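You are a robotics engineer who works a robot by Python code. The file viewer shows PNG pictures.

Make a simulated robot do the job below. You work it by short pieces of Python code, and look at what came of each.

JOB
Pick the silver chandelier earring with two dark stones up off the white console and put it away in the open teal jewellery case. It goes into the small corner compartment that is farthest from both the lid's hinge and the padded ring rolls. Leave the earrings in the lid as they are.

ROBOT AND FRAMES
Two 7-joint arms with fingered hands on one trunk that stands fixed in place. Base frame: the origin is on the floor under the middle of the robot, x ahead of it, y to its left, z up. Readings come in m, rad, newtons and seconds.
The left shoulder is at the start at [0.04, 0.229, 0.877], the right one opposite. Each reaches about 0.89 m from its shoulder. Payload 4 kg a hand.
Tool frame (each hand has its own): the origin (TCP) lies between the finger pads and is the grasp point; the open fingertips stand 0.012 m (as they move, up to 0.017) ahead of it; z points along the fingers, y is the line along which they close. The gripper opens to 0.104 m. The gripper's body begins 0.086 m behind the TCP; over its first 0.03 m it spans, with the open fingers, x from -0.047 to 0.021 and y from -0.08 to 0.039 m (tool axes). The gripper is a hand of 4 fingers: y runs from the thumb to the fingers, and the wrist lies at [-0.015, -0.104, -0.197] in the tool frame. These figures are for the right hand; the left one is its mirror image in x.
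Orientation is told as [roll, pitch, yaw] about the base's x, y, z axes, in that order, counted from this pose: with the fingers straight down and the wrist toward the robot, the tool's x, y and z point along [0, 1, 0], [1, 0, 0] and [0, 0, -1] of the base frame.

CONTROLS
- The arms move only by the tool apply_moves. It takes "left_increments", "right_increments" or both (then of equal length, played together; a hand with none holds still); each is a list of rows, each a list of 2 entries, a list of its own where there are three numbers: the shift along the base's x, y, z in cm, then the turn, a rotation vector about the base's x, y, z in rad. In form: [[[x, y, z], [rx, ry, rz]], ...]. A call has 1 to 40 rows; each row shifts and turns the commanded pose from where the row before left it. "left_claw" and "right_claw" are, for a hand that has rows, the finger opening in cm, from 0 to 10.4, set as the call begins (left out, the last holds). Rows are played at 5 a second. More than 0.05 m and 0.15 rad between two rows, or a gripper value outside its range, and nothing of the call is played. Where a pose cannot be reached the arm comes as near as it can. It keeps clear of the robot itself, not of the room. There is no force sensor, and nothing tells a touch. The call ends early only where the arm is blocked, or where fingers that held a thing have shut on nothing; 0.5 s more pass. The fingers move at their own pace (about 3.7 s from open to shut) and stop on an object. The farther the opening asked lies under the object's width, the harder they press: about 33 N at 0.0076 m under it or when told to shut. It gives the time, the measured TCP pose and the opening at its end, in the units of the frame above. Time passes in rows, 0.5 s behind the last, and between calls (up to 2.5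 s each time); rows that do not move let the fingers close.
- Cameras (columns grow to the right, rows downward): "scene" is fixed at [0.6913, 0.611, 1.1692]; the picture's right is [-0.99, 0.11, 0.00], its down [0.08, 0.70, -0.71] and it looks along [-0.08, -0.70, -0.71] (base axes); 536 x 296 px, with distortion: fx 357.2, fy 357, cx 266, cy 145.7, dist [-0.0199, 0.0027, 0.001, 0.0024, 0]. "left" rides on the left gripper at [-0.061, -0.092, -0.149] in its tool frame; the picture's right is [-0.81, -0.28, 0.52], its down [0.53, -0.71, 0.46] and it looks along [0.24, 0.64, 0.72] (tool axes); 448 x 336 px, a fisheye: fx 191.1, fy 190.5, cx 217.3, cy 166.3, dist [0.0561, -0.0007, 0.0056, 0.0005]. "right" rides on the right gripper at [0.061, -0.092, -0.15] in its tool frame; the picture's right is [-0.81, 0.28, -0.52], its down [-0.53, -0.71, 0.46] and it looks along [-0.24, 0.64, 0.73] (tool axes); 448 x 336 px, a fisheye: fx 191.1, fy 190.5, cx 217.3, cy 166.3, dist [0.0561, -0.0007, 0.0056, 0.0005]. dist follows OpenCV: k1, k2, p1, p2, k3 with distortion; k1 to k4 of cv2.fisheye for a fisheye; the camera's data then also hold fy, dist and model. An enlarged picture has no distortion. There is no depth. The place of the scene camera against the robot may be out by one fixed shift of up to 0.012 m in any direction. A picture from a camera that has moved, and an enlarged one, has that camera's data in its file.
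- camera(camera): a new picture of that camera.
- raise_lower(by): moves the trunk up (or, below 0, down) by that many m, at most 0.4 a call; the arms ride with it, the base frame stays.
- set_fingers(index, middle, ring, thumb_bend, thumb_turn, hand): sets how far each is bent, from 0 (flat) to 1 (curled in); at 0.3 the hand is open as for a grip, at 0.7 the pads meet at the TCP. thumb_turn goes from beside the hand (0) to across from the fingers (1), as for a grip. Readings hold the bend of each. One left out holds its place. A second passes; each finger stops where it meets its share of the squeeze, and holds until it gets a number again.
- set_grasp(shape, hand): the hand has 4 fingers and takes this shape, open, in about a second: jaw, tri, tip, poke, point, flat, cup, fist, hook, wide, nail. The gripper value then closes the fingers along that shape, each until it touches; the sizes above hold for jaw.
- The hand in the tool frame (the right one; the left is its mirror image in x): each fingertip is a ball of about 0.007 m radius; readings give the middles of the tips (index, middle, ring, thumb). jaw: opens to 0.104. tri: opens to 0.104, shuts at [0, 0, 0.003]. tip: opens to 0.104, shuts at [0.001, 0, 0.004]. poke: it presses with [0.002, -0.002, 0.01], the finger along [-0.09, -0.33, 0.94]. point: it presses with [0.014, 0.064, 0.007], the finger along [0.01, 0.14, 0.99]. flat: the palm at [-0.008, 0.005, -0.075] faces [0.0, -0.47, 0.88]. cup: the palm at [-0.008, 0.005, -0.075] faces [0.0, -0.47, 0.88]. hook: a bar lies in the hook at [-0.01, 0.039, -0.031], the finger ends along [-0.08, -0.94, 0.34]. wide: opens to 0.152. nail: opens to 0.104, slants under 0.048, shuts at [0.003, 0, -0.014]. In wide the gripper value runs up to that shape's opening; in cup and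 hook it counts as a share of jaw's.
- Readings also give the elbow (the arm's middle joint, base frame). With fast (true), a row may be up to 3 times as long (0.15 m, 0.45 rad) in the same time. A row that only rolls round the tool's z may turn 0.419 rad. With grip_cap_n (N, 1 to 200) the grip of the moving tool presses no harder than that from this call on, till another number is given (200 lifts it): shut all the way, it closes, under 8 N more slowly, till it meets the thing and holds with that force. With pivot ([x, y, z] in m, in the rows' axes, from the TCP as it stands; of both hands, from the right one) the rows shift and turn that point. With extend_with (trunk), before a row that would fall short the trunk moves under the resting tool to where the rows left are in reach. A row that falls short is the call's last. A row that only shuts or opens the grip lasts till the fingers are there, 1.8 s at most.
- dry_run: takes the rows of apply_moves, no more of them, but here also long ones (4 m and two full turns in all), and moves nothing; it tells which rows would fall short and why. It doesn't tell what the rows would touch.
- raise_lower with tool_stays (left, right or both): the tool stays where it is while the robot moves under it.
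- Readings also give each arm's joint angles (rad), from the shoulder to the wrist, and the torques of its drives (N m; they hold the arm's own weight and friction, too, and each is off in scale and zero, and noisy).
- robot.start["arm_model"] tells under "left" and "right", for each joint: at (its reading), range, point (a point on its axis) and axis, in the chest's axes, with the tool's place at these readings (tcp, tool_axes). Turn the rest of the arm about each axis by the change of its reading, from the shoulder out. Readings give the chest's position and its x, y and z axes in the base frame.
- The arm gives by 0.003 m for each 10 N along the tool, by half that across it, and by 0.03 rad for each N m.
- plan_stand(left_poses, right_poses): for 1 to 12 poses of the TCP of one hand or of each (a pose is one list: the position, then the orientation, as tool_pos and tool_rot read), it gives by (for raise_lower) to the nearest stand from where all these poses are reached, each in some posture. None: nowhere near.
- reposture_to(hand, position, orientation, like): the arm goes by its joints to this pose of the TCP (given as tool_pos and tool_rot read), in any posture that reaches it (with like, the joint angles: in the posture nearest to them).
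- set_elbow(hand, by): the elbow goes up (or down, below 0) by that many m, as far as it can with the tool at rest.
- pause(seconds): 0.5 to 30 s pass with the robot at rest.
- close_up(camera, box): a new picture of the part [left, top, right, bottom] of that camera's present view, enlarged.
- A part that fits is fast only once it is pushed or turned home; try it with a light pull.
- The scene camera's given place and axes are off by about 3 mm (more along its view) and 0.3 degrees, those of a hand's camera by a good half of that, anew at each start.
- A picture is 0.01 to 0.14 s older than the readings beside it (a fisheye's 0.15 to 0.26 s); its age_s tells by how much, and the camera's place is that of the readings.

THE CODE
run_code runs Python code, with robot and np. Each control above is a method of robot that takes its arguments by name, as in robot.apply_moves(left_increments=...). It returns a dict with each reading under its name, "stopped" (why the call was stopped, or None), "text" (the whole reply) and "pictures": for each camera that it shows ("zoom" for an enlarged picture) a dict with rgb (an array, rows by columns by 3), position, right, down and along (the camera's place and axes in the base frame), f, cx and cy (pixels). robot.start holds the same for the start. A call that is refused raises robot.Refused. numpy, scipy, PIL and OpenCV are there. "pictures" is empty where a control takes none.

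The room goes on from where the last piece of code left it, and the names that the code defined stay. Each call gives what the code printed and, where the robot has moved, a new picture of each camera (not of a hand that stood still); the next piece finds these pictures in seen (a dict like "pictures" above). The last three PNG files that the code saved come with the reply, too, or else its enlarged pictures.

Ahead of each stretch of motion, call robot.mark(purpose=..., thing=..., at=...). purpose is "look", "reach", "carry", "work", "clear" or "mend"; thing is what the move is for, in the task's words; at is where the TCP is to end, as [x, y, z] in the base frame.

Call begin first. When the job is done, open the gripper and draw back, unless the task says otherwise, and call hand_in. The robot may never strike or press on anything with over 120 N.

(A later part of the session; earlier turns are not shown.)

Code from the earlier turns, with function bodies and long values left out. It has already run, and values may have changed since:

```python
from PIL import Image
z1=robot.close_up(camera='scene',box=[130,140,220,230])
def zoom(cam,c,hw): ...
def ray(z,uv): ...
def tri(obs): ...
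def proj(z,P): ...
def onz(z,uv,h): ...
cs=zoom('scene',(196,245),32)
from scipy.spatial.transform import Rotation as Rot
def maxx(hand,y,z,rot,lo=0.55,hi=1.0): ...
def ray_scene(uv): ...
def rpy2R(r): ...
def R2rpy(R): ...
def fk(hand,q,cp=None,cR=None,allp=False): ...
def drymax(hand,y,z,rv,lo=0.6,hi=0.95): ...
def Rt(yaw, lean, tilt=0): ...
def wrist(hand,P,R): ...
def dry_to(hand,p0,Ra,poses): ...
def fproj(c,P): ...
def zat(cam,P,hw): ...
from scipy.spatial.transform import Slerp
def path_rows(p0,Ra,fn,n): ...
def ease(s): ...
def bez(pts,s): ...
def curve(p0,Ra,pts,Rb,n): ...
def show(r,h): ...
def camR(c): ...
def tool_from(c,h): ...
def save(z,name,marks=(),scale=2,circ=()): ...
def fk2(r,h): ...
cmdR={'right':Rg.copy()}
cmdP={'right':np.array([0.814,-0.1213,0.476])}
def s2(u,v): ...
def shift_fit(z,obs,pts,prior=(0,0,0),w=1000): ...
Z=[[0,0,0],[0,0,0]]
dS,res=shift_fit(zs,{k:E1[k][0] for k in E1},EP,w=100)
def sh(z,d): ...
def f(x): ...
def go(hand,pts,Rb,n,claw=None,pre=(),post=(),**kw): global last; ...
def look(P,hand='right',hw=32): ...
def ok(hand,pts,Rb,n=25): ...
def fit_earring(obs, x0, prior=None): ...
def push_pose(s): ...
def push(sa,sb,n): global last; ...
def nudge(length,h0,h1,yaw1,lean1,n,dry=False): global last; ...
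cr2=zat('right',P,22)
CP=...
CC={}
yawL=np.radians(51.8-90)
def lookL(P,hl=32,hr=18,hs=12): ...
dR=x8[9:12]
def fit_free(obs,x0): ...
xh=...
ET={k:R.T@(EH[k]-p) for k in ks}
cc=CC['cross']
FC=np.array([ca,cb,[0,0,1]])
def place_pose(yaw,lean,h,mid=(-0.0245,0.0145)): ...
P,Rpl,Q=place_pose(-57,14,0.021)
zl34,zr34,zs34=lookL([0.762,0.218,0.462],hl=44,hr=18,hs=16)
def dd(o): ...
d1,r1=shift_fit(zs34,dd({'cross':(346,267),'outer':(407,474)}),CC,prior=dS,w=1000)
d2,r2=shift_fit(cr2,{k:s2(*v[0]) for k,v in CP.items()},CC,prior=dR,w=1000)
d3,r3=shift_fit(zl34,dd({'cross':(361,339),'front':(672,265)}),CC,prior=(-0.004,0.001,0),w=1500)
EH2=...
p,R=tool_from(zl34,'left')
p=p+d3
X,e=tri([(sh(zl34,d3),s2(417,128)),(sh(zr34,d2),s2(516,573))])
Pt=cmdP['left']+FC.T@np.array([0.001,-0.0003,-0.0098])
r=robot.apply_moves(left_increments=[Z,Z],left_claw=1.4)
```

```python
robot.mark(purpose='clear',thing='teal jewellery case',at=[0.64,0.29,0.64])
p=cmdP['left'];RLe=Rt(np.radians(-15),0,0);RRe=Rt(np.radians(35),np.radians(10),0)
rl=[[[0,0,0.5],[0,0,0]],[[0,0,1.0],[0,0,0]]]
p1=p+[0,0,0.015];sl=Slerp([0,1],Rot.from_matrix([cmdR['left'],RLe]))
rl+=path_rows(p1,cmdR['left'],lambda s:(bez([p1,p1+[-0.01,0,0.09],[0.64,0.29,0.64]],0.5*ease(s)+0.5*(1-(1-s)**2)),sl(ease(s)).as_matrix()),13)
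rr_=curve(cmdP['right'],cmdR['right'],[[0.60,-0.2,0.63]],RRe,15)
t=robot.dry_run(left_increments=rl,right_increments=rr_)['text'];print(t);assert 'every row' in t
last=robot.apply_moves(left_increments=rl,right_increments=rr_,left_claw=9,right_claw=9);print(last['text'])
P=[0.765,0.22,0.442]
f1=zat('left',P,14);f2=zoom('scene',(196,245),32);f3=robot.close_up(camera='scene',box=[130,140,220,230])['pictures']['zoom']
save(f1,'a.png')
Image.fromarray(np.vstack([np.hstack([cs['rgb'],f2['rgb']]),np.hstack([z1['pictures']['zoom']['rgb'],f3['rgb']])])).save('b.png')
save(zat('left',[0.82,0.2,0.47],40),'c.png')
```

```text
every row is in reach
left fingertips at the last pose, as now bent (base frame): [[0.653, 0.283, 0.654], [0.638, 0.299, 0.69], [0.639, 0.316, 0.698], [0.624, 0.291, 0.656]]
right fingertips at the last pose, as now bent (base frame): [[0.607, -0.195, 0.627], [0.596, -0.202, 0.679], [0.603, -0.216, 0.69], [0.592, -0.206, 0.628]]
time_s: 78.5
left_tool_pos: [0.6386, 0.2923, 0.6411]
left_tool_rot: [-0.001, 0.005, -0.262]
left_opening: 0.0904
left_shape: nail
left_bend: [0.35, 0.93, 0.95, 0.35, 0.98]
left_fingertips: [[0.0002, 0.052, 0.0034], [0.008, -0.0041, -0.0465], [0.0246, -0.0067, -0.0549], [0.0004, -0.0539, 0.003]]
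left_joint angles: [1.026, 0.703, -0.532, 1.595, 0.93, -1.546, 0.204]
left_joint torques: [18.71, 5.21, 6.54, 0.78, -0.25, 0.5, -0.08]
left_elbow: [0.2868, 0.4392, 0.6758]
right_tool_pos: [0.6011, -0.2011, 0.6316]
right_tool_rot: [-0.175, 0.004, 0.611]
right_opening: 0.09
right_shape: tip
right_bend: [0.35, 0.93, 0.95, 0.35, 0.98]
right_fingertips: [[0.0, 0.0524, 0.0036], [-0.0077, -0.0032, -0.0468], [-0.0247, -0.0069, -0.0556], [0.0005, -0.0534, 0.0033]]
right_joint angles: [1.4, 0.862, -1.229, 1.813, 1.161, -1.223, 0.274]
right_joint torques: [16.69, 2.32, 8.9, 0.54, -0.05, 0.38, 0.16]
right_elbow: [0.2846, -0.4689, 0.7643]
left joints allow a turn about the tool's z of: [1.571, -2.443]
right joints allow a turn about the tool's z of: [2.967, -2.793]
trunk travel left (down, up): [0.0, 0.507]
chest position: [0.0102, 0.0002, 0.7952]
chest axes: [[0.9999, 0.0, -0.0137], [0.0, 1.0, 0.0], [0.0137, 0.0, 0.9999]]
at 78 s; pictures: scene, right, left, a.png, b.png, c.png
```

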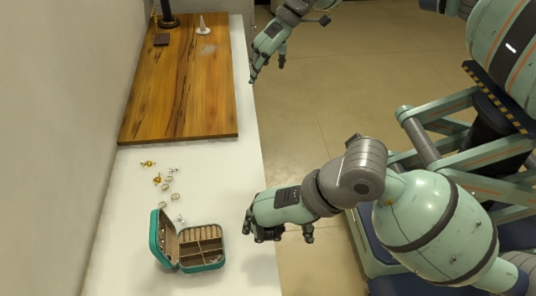

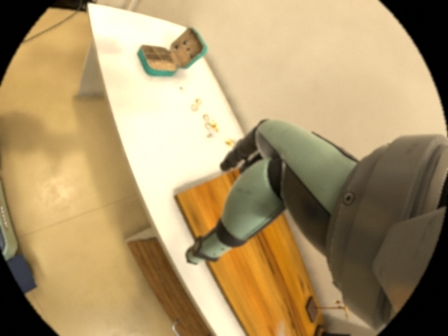

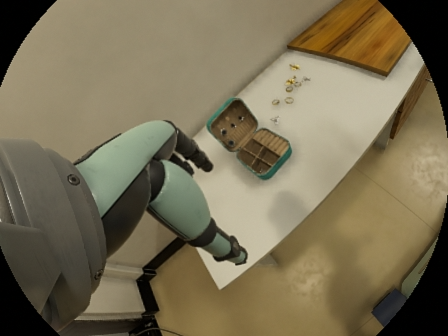

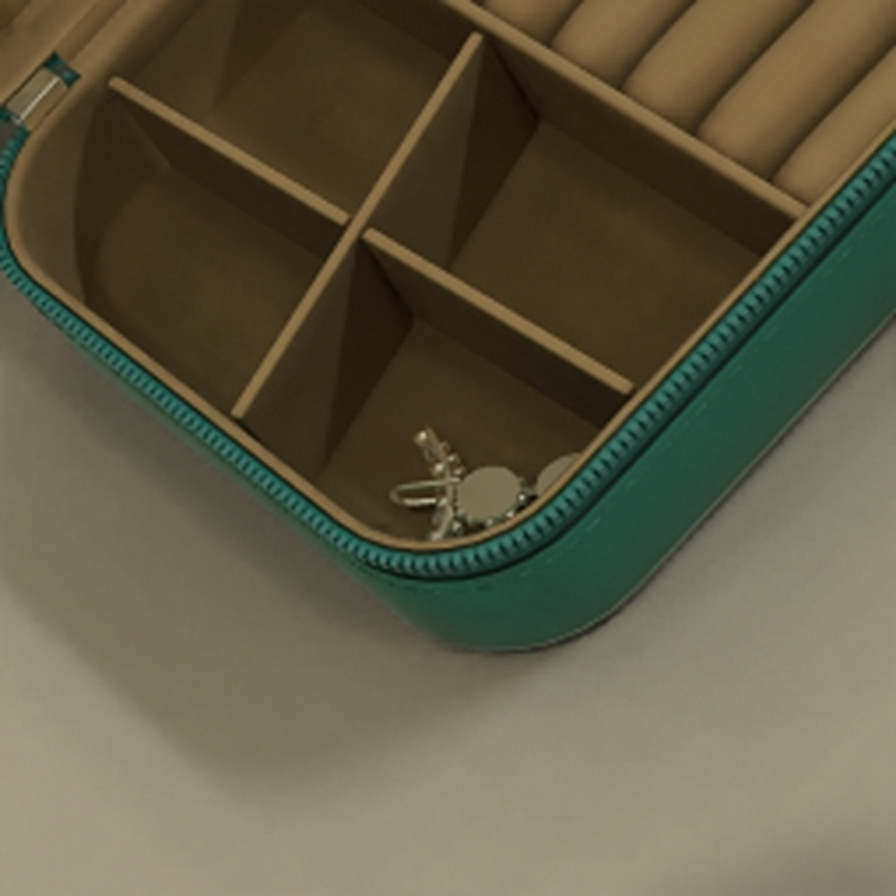

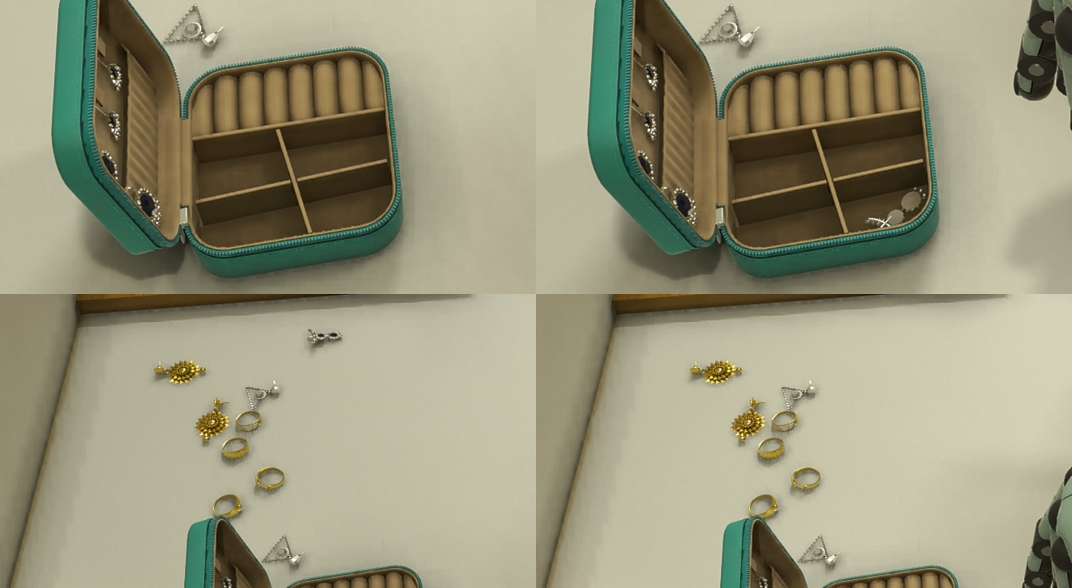

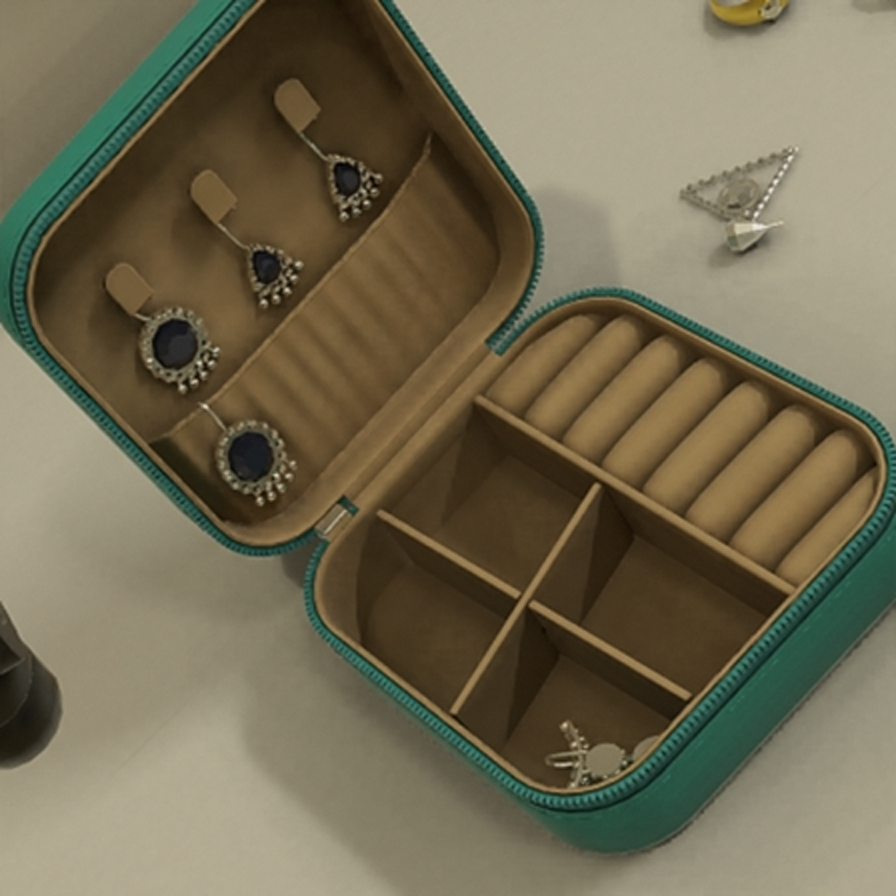

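Request:
hand_in()

```text
Handed in.
```

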